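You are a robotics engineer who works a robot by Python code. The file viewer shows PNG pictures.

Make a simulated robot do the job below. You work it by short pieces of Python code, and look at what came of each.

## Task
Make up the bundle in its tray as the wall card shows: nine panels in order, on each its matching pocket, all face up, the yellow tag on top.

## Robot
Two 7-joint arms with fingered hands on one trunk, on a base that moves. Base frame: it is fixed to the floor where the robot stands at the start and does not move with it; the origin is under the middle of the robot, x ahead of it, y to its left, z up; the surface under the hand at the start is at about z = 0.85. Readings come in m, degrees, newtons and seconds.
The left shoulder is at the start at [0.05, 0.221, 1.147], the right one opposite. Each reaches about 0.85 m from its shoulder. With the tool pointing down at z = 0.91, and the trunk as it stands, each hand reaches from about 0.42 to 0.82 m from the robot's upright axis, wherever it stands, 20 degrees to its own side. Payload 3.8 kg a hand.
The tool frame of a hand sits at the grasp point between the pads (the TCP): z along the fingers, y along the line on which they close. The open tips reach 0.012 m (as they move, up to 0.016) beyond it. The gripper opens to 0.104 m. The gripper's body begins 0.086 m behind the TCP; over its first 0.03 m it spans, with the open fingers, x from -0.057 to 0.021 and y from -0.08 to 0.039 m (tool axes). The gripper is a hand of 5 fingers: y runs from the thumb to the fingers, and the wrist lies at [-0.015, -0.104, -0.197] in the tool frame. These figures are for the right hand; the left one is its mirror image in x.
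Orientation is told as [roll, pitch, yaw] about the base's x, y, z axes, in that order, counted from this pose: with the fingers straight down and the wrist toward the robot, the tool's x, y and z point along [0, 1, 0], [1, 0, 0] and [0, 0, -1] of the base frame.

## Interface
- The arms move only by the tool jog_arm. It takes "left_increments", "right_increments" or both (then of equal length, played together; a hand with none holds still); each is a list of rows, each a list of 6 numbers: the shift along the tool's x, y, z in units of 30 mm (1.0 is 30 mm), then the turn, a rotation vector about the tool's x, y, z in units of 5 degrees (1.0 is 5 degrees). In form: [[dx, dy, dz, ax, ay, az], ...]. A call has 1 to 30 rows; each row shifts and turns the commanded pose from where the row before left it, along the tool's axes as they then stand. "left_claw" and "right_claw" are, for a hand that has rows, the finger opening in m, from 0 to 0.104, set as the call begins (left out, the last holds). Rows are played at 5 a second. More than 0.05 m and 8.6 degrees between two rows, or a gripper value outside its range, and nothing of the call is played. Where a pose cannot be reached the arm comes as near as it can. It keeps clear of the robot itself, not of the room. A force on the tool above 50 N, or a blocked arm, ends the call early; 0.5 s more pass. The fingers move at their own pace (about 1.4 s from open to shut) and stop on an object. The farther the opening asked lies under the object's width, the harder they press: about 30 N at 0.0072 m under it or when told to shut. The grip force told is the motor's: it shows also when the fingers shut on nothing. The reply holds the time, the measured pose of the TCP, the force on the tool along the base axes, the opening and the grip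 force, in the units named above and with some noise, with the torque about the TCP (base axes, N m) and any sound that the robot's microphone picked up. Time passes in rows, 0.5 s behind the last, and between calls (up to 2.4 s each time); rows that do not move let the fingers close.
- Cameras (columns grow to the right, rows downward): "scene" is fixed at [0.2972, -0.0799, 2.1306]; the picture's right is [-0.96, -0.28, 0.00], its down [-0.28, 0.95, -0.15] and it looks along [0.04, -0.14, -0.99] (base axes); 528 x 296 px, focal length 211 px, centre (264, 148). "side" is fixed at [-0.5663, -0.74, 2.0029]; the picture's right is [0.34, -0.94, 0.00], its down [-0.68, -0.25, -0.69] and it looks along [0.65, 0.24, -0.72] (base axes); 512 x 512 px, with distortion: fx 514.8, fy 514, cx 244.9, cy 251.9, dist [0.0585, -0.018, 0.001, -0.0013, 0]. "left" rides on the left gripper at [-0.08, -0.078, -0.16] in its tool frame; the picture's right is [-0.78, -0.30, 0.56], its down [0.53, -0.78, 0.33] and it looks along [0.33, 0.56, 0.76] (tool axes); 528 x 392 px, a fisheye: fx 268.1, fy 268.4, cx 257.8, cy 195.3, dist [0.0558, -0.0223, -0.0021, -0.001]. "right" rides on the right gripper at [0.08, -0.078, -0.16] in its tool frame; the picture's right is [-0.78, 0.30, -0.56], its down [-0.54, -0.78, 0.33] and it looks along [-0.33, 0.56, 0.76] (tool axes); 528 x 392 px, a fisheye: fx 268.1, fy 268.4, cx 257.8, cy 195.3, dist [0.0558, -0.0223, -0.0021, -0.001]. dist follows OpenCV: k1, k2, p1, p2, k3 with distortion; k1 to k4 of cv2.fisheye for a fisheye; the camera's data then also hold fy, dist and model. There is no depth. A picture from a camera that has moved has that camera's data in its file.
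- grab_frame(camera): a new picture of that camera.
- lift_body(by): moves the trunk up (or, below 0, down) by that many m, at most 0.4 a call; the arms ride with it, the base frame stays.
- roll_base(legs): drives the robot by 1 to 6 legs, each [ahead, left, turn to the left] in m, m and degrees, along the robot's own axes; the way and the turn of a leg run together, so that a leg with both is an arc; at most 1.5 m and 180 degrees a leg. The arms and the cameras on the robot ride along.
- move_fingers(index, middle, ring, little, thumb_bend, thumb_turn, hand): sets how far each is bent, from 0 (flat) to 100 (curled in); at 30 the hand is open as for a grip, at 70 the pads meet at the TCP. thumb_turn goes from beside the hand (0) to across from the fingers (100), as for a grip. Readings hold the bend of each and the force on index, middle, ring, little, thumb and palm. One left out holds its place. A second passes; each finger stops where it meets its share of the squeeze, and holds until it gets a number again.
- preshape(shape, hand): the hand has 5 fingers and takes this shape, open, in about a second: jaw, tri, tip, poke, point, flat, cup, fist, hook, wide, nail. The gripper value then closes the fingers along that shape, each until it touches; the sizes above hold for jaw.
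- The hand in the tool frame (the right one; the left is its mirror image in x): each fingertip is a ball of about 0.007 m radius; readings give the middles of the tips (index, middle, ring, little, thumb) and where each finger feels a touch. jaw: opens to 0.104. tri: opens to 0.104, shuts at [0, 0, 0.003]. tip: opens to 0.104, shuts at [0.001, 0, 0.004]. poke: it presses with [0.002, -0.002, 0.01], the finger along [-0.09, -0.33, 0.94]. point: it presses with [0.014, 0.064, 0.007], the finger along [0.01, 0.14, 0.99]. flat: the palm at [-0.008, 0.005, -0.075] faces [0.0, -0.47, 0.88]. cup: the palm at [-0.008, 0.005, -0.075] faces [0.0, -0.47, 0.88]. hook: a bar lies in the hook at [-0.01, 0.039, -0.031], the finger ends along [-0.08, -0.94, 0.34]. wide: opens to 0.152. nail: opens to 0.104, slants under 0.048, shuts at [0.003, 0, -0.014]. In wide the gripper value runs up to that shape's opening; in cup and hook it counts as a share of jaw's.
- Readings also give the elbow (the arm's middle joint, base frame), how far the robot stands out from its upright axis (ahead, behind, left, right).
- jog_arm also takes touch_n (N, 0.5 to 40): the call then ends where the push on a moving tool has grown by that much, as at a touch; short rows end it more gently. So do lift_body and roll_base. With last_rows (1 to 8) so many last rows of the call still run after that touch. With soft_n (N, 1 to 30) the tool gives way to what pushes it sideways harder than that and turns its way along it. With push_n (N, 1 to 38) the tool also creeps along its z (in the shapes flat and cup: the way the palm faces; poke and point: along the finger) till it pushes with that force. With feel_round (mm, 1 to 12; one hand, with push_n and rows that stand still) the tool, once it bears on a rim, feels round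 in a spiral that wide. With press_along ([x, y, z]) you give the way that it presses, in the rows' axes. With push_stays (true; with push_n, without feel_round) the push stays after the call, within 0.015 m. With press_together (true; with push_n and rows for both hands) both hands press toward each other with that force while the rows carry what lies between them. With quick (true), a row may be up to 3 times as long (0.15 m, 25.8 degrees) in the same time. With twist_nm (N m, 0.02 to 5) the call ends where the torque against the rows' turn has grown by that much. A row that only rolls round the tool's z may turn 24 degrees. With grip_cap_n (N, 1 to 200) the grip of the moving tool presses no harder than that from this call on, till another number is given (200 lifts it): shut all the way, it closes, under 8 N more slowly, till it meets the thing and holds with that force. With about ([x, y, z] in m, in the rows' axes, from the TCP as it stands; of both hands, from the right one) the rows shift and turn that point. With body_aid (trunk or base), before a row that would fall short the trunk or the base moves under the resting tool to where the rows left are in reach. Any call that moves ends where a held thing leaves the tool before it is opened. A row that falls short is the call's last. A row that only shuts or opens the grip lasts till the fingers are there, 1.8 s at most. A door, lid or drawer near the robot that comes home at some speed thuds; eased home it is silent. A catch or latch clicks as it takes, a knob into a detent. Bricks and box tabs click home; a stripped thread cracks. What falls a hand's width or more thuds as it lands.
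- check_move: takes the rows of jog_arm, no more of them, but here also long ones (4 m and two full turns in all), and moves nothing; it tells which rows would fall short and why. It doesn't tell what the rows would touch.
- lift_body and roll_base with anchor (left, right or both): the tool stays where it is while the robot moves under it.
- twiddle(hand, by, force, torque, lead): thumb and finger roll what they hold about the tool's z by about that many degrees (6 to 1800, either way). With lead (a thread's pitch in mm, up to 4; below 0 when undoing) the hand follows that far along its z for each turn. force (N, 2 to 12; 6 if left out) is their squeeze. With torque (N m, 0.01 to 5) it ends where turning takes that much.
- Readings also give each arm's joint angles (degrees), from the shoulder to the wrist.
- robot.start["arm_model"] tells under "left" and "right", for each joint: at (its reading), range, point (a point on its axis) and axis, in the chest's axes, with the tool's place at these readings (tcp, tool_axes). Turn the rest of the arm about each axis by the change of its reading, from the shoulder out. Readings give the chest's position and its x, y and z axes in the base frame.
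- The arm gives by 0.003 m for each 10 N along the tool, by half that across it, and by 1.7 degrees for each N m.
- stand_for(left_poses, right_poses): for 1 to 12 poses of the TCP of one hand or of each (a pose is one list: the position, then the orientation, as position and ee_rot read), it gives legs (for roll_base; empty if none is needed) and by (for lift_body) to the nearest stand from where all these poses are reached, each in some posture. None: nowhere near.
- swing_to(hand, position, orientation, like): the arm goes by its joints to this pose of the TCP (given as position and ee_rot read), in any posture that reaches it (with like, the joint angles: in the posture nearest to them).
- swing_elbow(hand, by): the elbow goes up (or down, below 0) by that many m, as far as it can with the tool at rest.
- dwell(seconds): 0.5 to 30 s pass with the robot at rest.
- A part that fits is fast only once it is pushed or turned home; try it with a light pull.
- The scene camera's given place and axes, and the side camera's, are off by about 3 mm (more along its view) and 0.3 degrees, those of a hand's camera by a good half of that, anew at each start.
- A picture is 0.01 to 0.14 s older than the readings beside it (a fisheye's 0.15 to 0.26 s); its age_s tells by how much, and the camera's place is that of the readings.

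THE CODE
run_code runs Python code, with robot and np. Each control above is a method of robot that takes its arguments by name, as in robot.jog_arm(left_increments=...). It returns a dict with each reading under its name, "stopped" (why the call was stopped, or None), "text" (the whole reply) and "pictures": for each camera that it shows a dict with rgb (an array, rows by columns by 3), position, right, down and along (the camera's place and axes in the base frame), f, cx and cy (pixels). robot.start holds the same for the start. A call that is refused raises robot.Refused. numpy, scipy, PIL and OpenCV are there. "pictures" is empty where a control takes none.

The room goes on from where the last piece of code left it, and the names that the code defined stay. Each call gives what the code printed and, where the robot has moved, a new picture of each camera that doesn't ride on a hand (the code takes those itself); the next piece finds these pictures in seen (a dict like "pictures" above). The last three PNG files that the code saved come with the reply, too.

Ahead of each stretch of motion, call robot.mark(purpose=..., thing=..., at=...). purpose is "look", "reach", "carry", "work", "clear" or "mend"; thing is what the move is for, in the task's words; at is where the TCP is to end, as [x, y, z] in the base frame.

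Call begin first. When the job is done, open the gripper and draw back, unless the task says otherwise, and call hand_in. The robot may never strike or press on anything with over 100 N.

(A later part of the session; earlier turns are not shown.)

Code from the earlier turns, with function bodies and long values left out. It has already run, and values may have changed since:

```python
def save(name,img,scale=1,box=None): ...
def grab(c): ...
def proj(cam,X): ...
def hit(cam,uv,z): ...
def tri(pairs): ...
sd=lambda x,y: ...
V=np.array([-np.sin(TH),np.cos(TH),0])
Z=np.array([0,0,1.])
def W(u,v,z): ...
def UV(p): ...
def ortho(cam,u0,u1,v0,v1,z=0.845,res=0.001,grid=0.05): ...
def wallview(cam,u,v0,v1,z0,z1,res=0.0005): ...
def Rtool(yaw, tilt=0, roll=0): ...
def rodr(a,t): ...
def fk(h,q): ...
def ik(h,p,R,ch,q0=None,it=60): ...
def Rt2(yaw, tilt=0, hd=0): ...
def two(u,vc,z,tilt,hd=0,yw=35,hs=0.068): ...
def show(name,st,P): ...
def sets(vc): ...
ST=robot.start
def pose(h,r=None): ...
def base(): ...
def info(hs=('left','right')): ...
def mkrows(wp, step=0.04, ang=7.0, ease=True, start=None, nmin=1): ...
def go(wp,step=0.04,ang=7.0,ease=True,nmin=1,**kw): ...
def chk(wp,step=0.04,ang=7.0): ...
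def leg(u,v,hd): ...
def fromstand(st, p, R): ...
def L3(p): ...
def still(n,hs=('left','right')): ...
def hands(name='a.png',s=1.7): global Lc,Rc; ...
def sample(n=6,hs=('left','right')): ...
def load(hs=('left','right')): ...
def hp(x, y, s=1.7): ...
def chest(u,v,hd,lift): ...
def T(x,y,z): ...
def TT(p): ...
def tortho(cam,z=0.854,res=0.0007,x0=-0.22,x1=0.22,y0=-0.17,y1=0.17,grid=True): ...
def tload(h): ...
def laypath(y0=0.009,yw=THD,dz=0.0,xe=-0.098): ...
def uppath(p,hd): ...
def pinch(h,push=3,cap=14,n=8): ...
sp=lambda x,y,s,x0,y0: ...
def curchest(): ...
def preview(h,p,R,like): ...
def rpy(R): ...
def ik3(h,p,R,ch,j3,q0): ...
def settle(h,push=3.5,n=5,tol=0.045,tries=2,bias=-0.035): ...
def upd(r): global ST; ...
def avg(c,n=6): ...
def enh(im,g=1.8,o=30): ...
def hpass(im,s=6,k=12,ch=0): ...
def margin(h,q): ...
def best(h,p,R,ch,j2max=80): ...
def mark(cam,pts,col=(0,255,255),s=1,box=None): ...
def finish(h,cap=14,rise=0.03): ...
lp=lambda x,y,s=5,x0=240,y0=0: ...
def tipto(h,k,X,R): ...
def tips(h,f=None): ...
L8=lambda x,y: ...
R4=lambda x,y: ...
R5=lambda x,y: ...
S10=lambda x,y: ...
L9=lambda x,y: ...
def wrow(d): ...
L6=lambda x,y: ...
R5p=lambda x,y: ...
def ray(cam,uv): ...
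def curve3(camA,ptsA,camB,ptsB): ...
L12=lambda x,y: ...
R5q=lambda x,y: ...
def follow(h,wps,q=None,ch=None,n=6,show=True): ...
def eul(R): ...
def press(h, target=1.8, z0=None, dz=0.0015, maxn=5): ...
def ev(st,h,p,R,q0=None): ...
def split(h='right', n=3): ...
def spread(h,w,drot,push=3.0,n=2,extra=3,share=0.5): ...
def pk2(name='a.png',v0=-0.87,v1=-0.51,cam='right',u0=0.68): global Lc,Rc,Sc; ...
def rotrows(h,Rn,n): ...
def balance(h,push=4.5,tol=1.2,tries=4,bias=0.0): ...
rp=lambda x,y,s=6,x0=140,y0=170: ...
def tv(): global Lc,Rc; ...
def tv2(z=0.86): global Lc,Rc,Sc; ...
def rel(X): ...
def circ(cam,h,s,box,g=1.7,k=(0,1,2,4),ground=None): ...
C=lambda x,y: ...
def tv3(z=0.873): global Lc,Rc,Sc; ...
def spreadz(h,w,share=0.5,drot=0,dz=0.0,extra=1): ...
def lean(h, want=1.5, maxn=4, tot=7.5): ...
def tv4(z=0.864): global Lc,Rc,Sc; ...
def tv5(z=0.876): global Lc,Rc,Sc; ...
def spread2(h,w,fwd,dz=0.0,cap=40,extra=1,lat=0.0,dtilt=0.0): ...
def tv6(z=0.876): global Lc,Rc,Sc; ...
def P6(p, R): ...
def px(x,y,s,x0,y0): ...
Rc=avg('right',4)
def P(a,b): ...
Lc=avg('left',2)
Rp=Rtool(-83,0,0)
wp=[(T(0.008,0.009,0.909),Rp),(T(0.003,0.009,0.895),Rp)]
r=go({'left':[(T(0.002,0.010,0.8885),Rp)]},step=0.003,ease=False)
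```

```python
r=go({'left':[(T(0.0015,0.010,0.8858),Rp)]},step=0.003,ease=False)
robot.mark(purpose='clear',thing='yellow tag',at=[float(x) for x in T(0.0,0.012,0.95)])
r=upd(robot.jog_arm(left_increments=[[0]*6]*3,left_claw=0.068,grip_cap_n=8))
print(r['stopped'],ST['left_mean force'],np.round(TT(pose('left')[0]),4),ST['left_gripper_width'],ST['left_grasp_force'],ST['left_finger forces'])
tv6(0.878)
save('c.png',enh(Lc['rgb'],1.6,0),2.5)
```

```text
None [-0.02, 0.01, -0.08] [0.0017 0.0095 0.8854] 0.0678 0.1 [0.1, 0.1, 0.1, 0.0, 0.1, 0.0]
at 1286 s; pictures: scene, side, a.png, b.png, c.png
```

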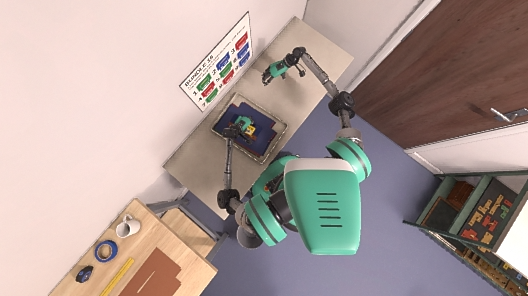

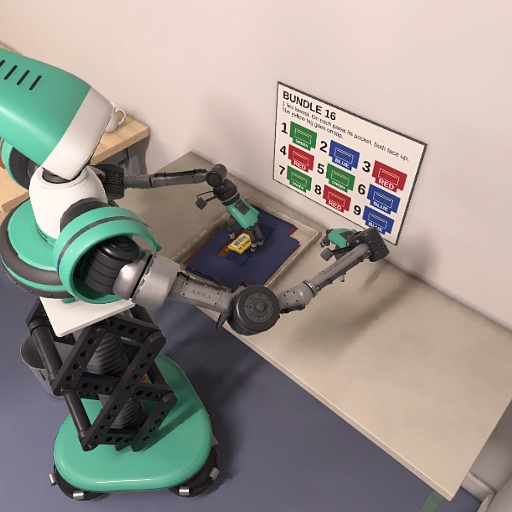

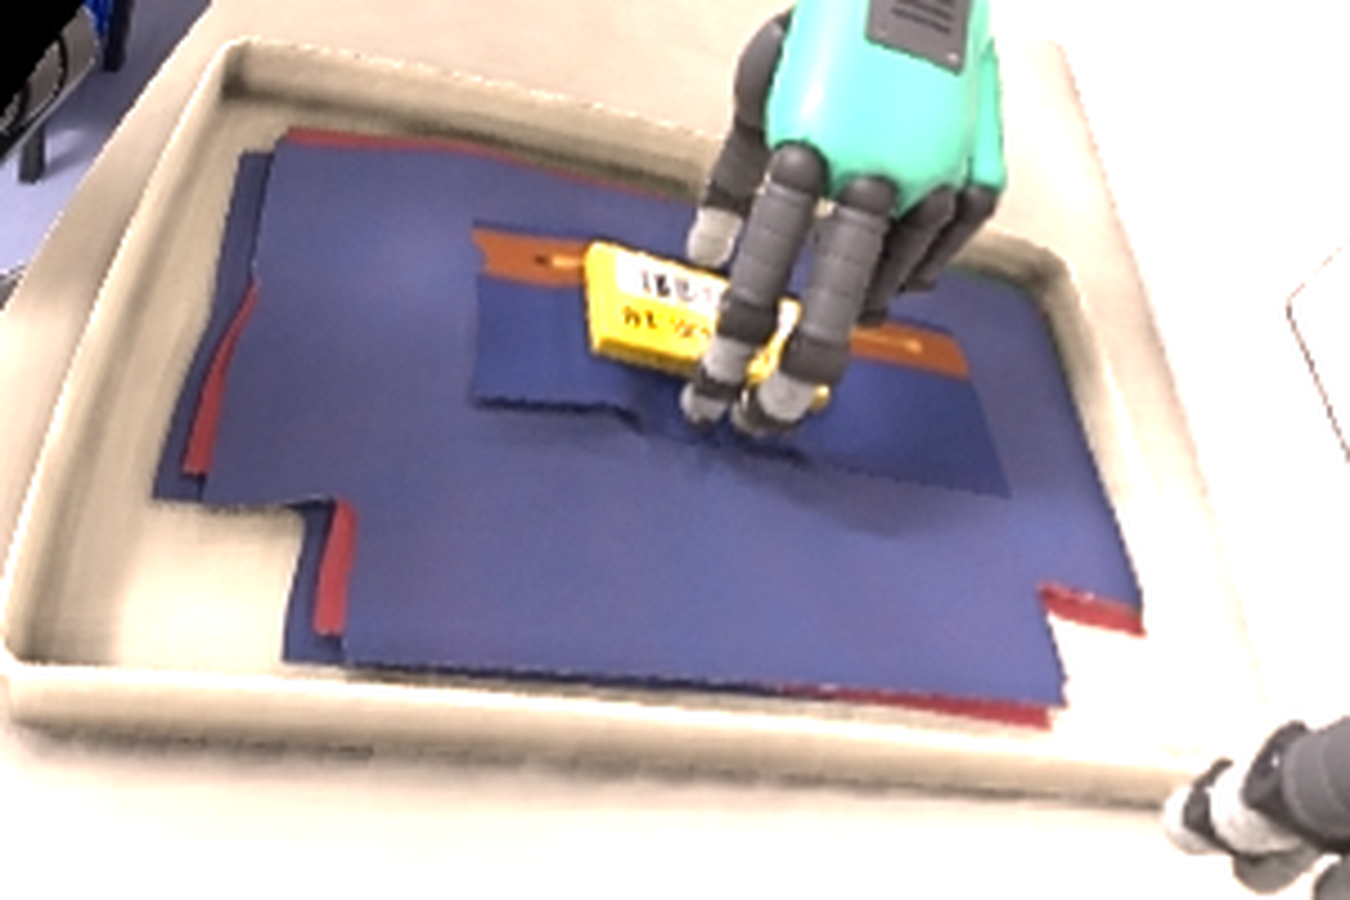

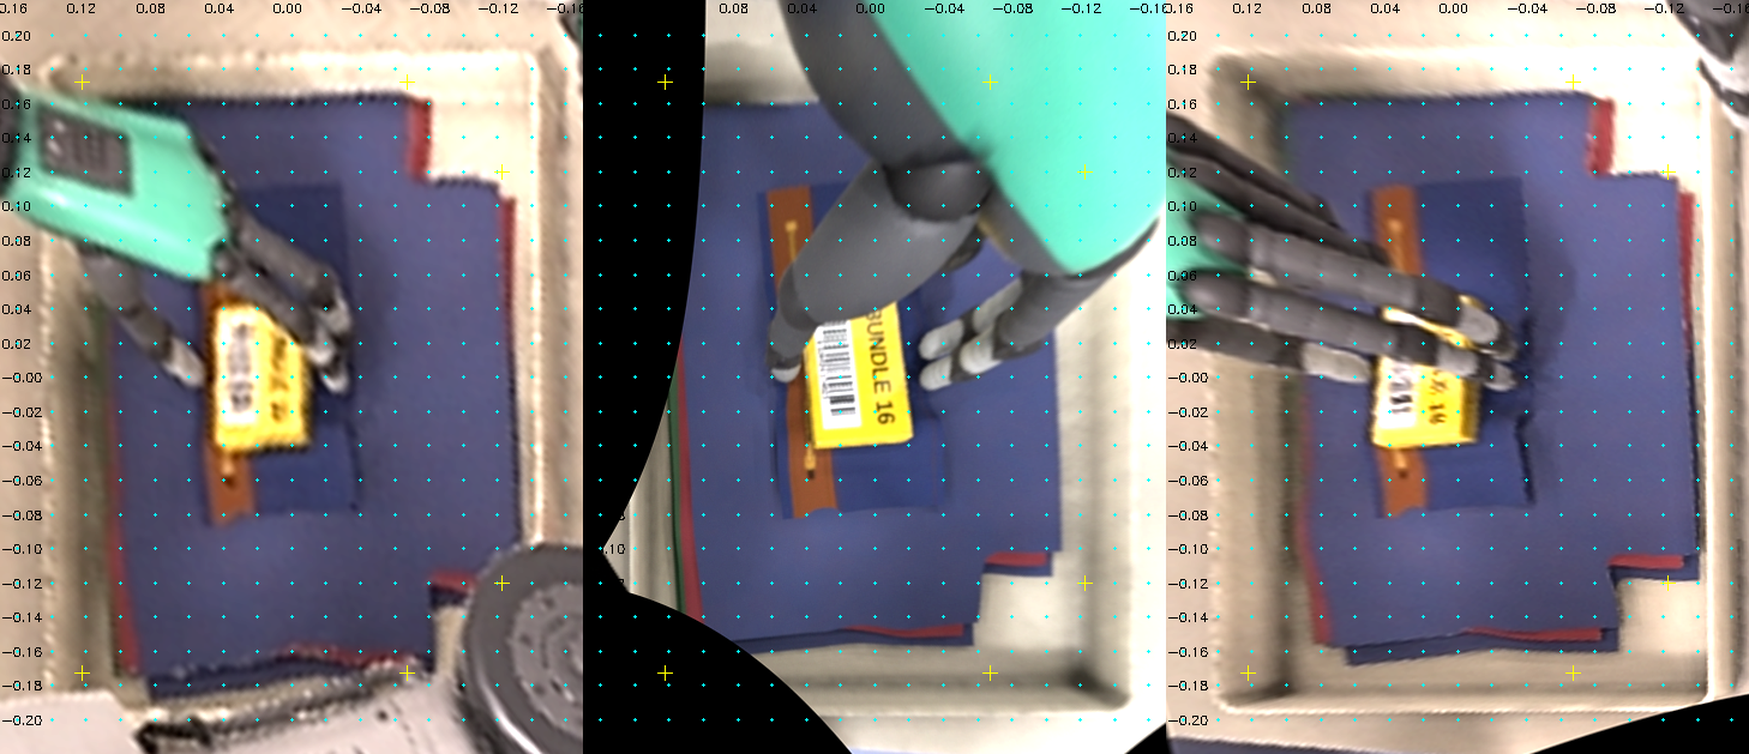

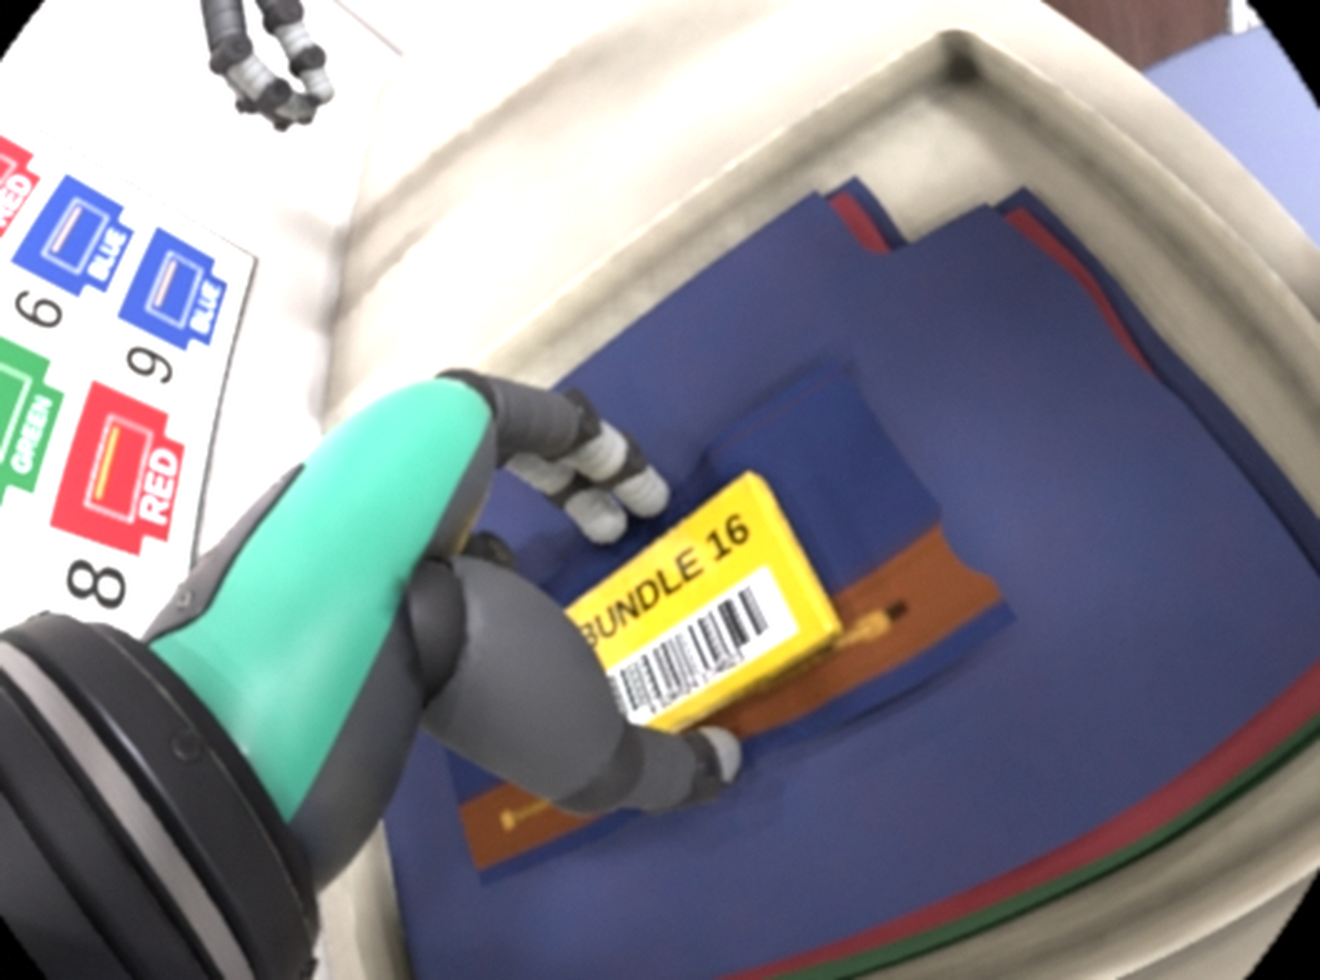

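```python
pend=W(0.53,0.12,1.02)
robot.mark(purpose='clear',thing='yellow tag',at=[float(x) for x in pend])
p,R=pose('left')
wp=[(p+Z*0.03,R),(p+Z*0.08+V*0.03,R),(pend,Rtool(-70,0,0))]
r=chk({'left':wp})
if 'every row is in reach' in r['text']:
    r=go({'left':wp},step=0.03,left_claw=0.104)
    print(r['stopped'])
info()
tv6(0.876)
save('c.png',enh(Lc['rgb'],1.5,0),2.5)
```

```text
every row is in reach
left fingertips at the last pose, as now bent (base frame): [[0.527, -0.129, 1.016], [0.545, -0.13, 1.016], [0.563, -0.083, 1.076], [0.575, -0.082, 1.082], [0.54, -0.046, 1.017]]
None
t 1288.9 base [  0.127  -0.039 -16.6  ] chest [0.0903, -0.0715, 1.2704] [0.7781, -0.6271, -0.0374]
left uvz [0.5307 0.1219 1.0194] rot [ -0.4   0.1 -70.5] F [-0.5, 0.3, -0.7] w 0.0986 g 0.2 ff [0.1, 0.1, 0.1, 0.1, 0.0, 0.0] q [-14  54  21 132  81 -80 -27] el [0.26 0.4  1.1 ]
right uvz [ 0.611  -0.4412  0.9887] rot [ 0.4 -7.6 59.7] F [0.0, 0.5, 0.0] w 0.1029 g 0.1 ff [0.1, 0.0, 0.0, 0.0, 0.0, 0.0] q [ 60  40 -45  57 100 -80 -72] el [ 0.24 -0.48  1.16]
at 1289 s; pictures: scene, side, a.png, b.png, c.png
```

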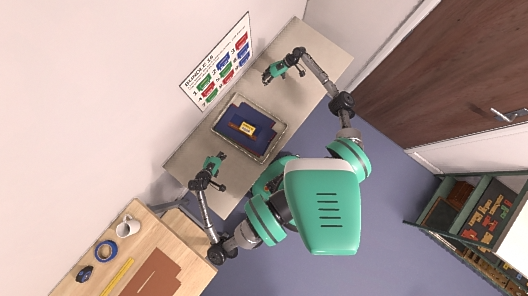

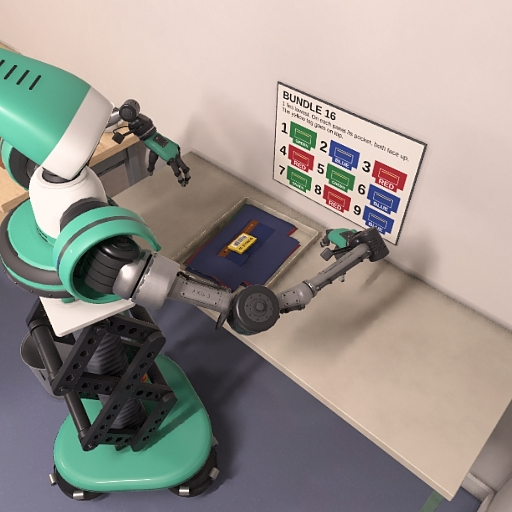

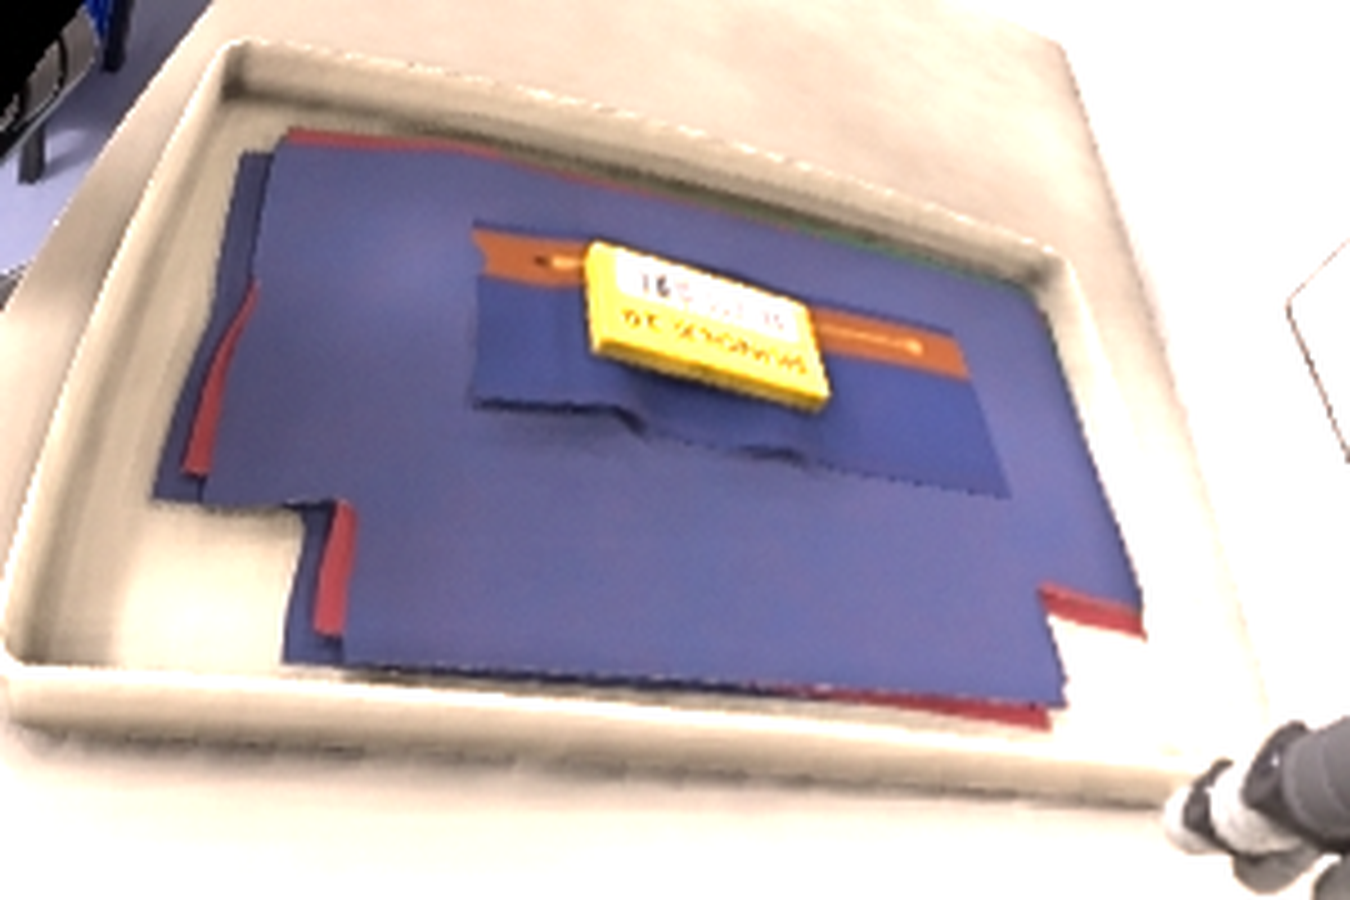

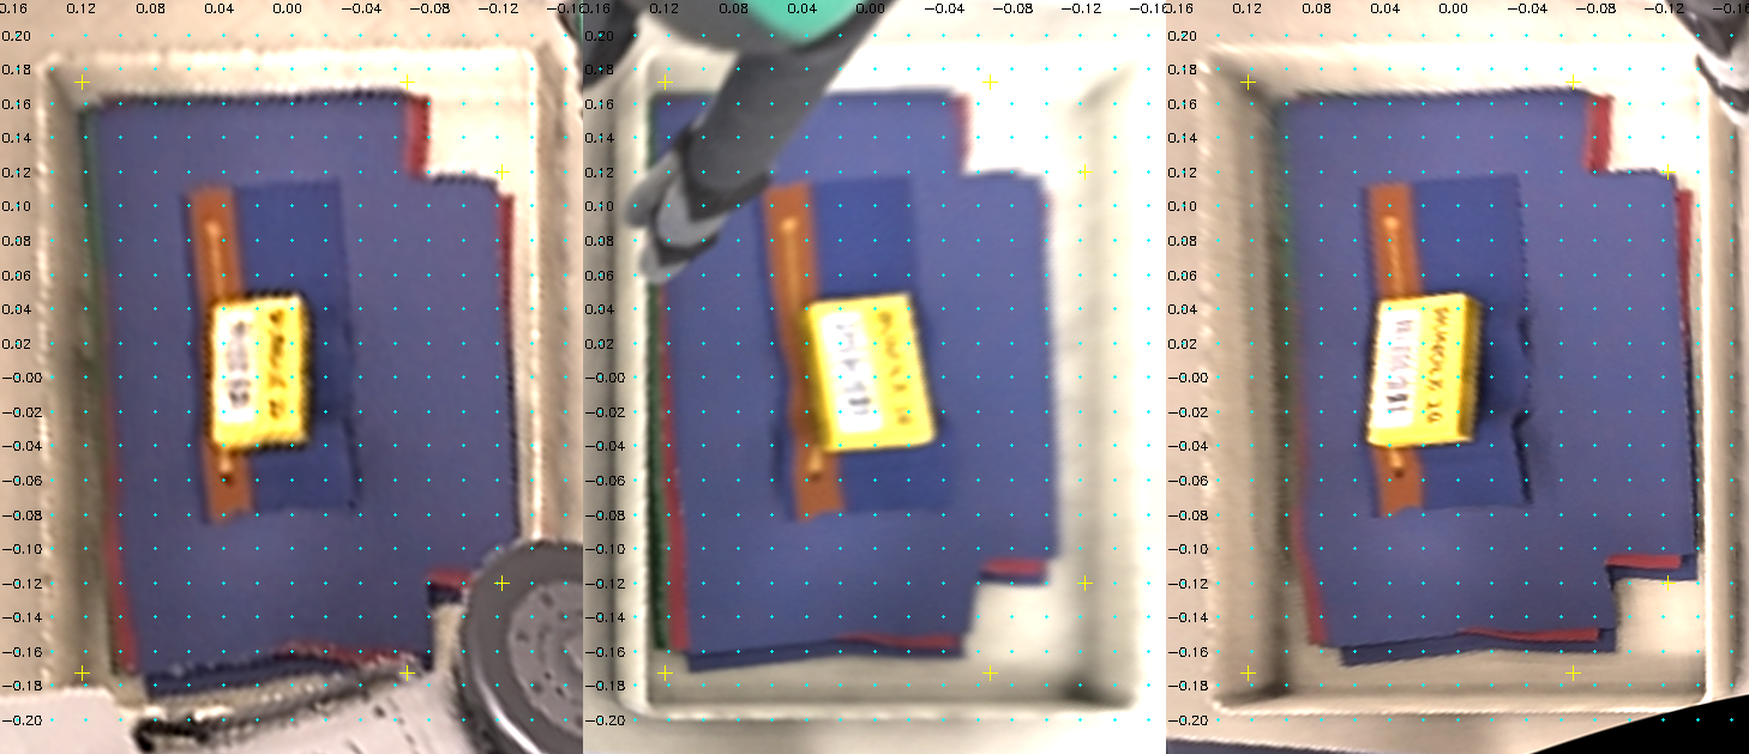

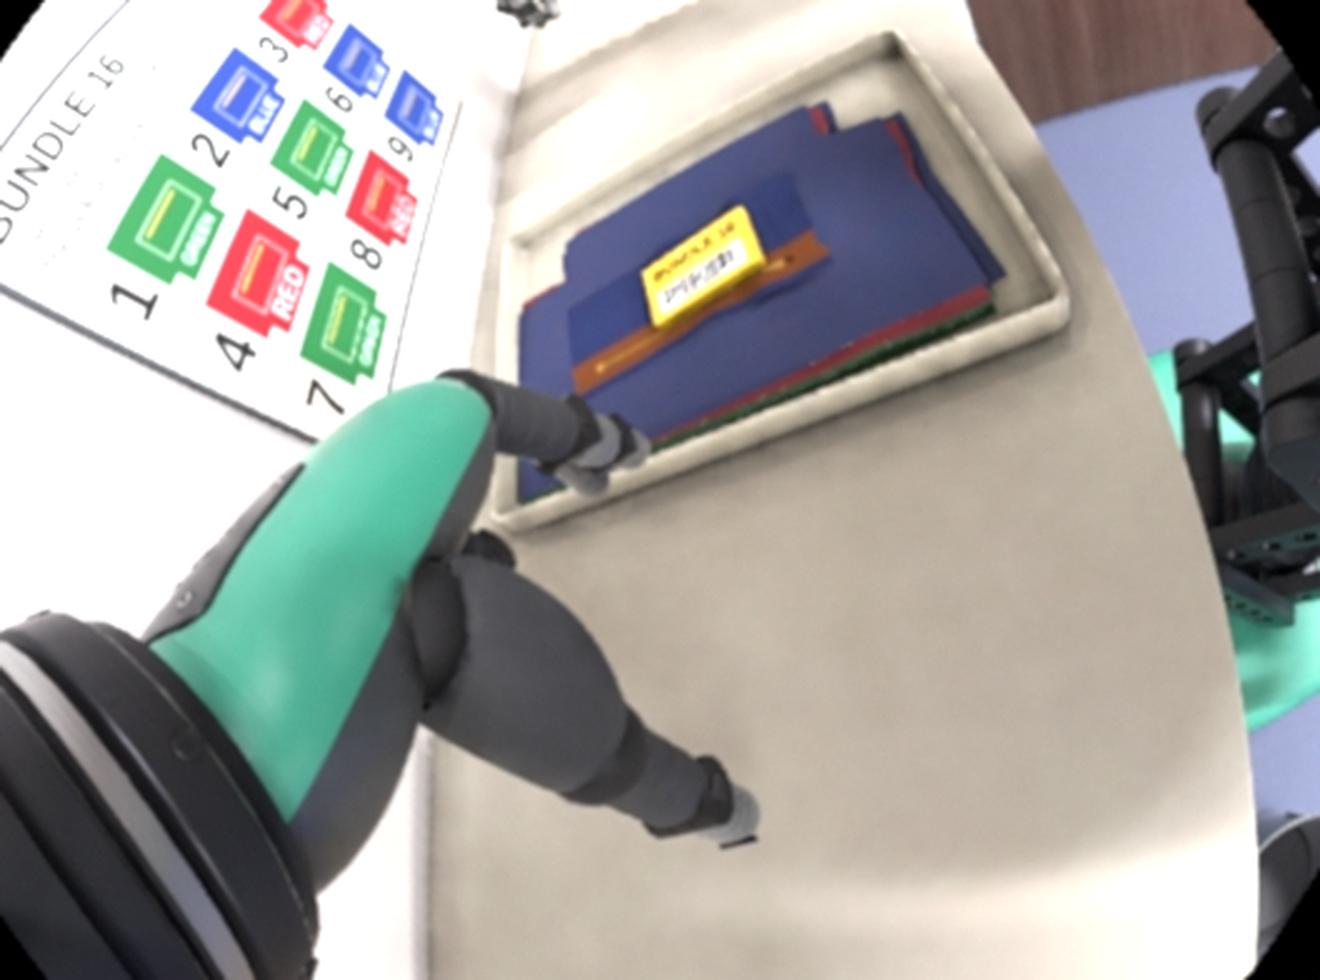

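```python
Cc=avg('scene',4);Sc=avg('side',4)
s0=robot.start['pictures']
save('a.png',np.vstack([s0['scene']['rgb'],Cc['rgb']]).astype(np.uint8),2.5)
save('b.png',np.hstack([s0['side']['rgb'],Sc['rgb']]).astype(np.uint8),1.7)
save('c.png',Sc['rgb'],5,(170,70,440,320))
```

```text
at 1289 s; pictures: a.png, b.png, c.png
```

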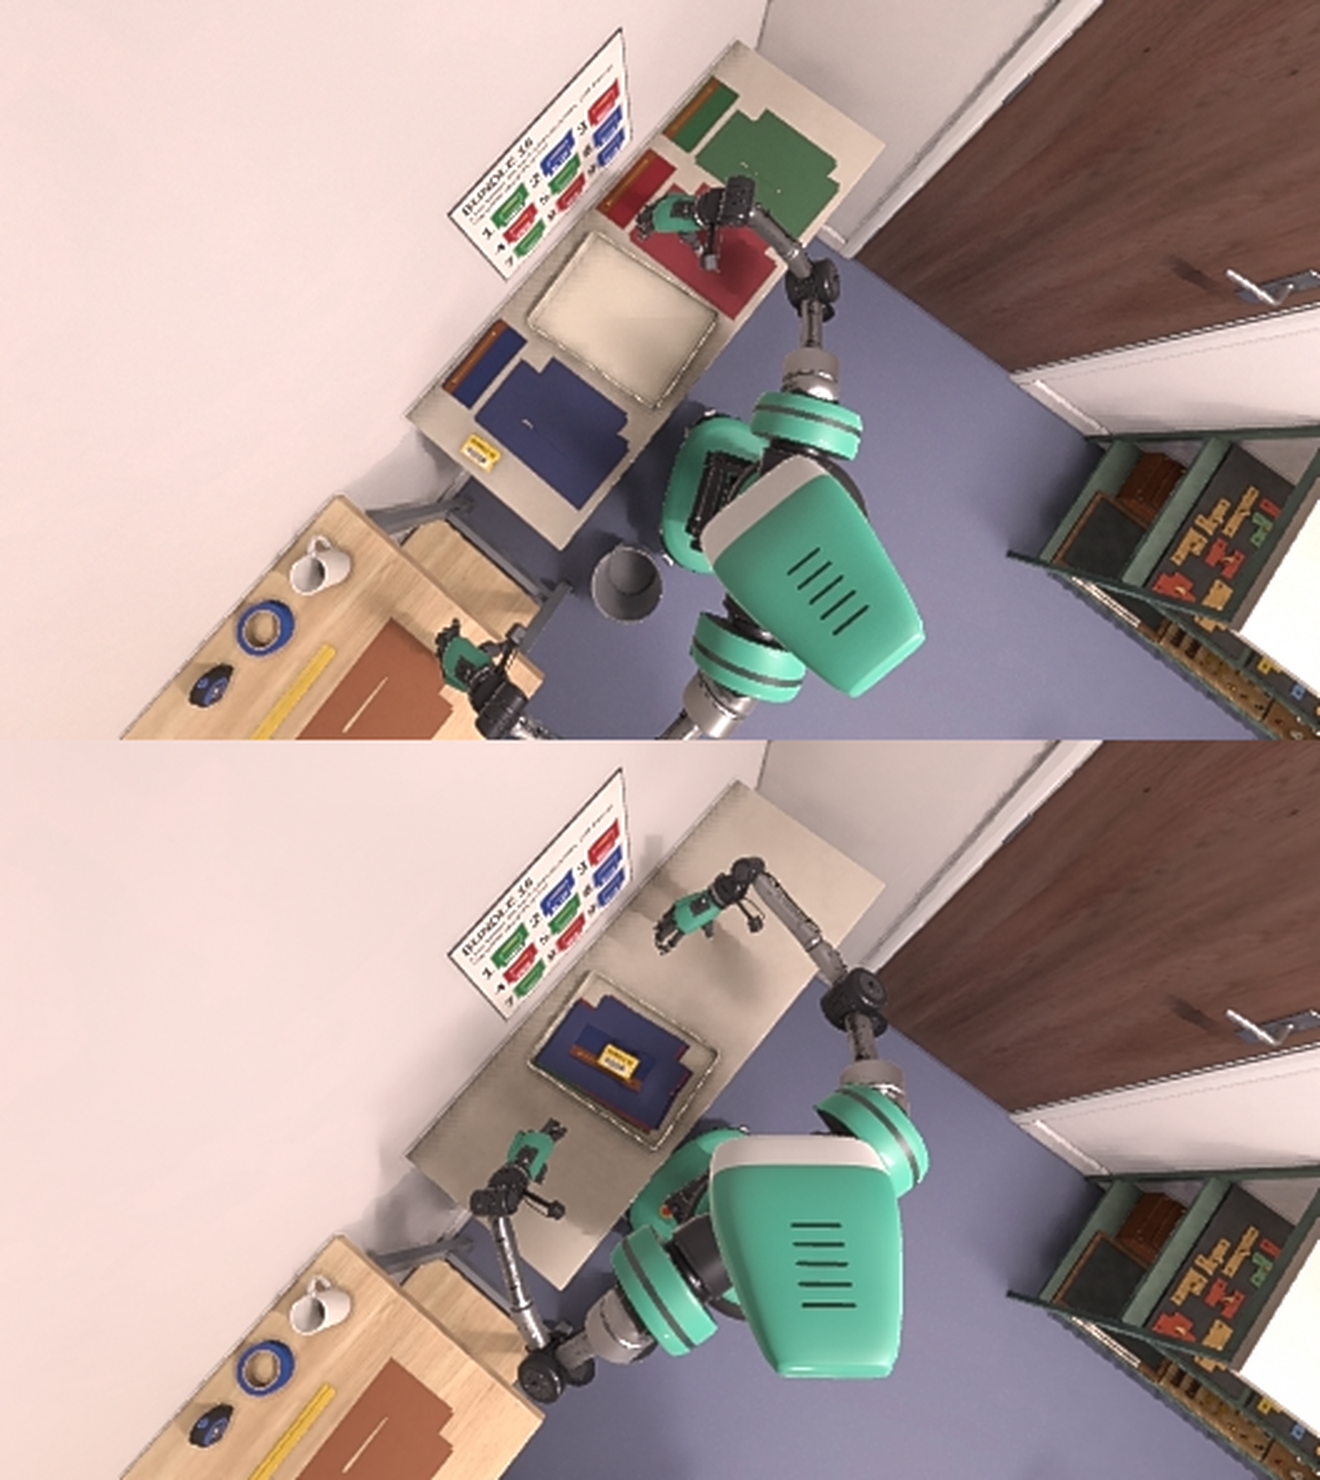

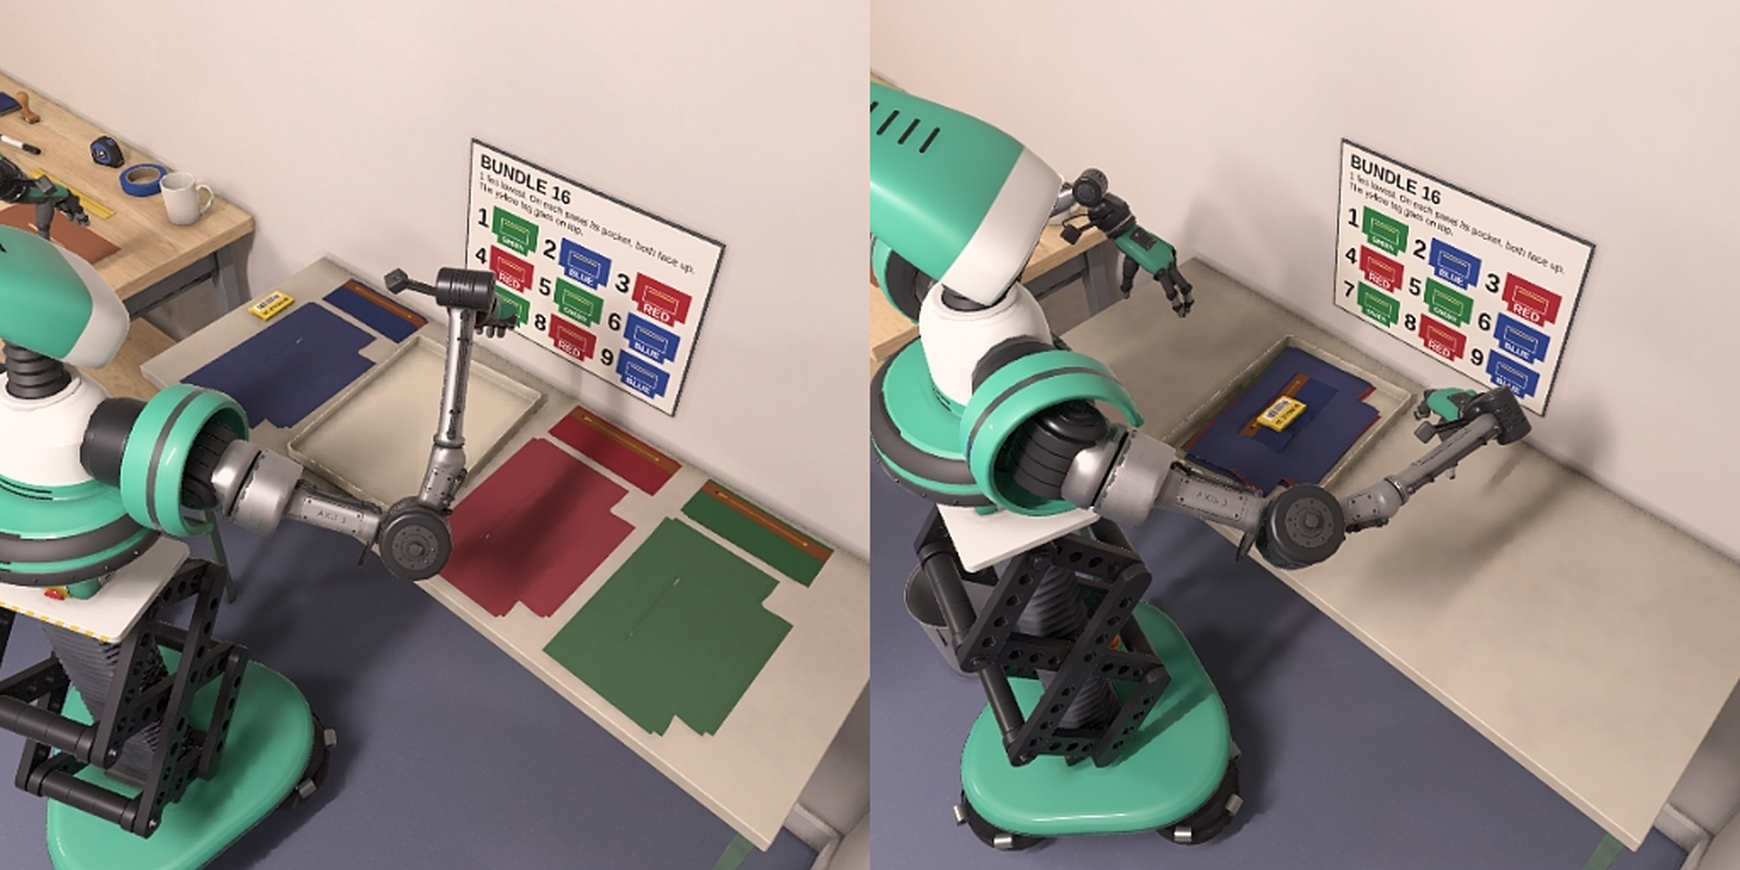

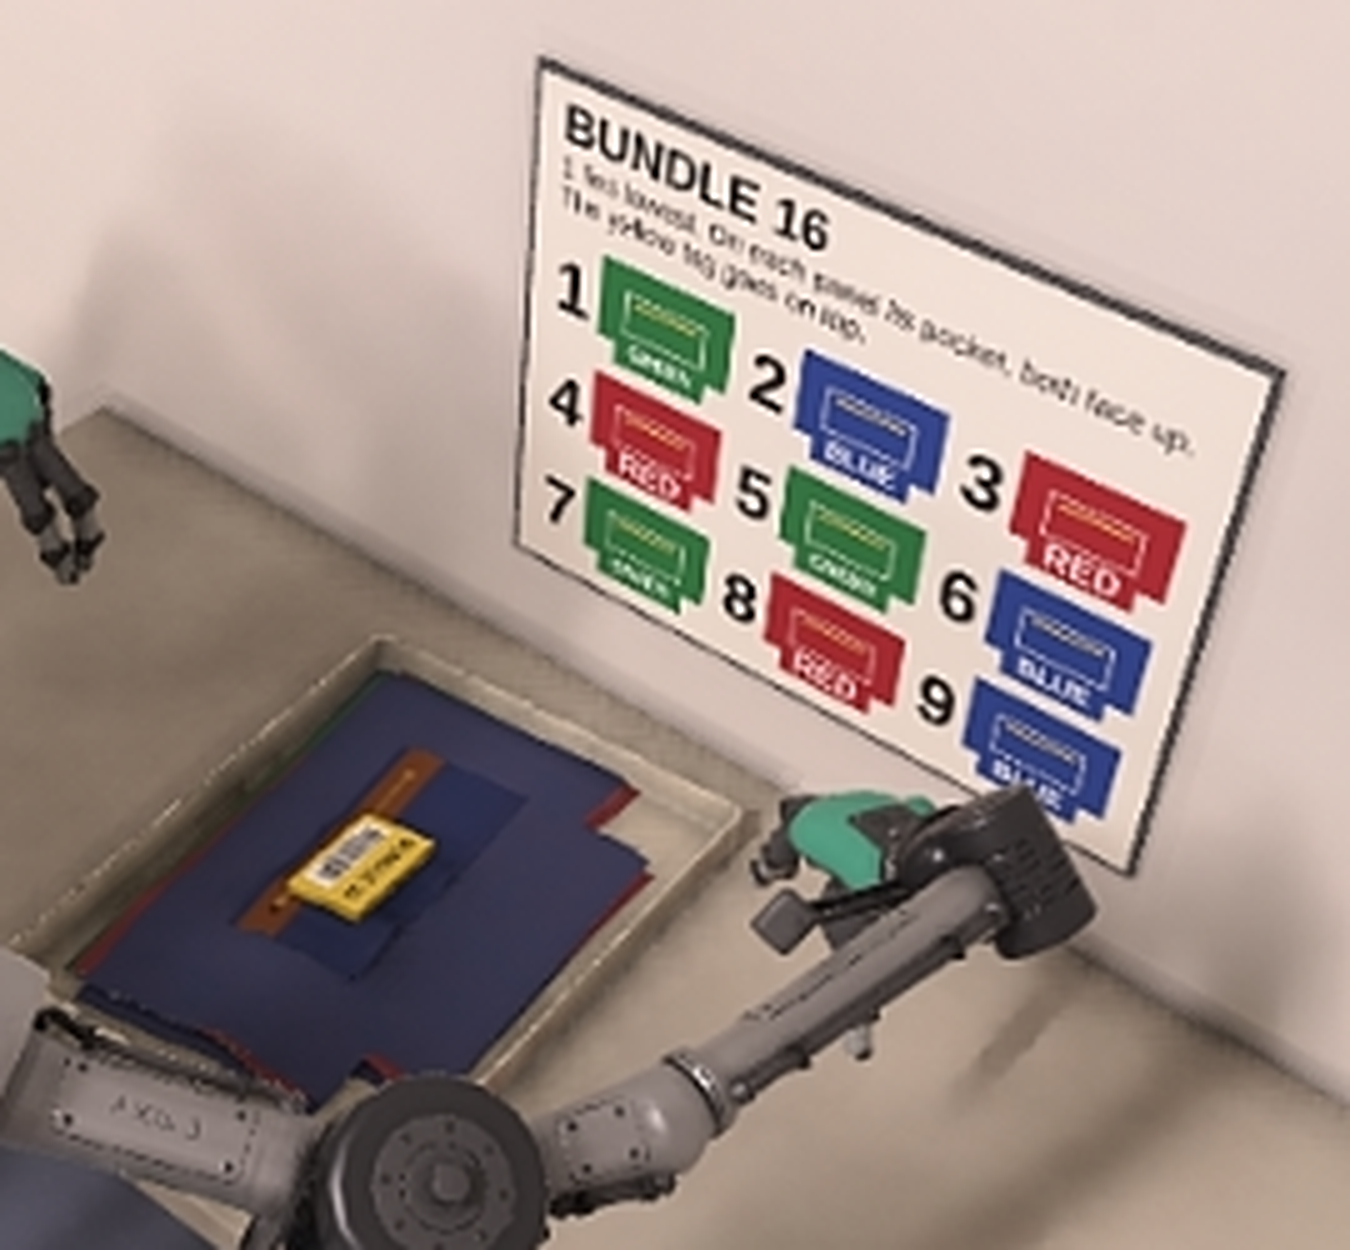

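Request:
hand_in()

```text
Handed in.
```

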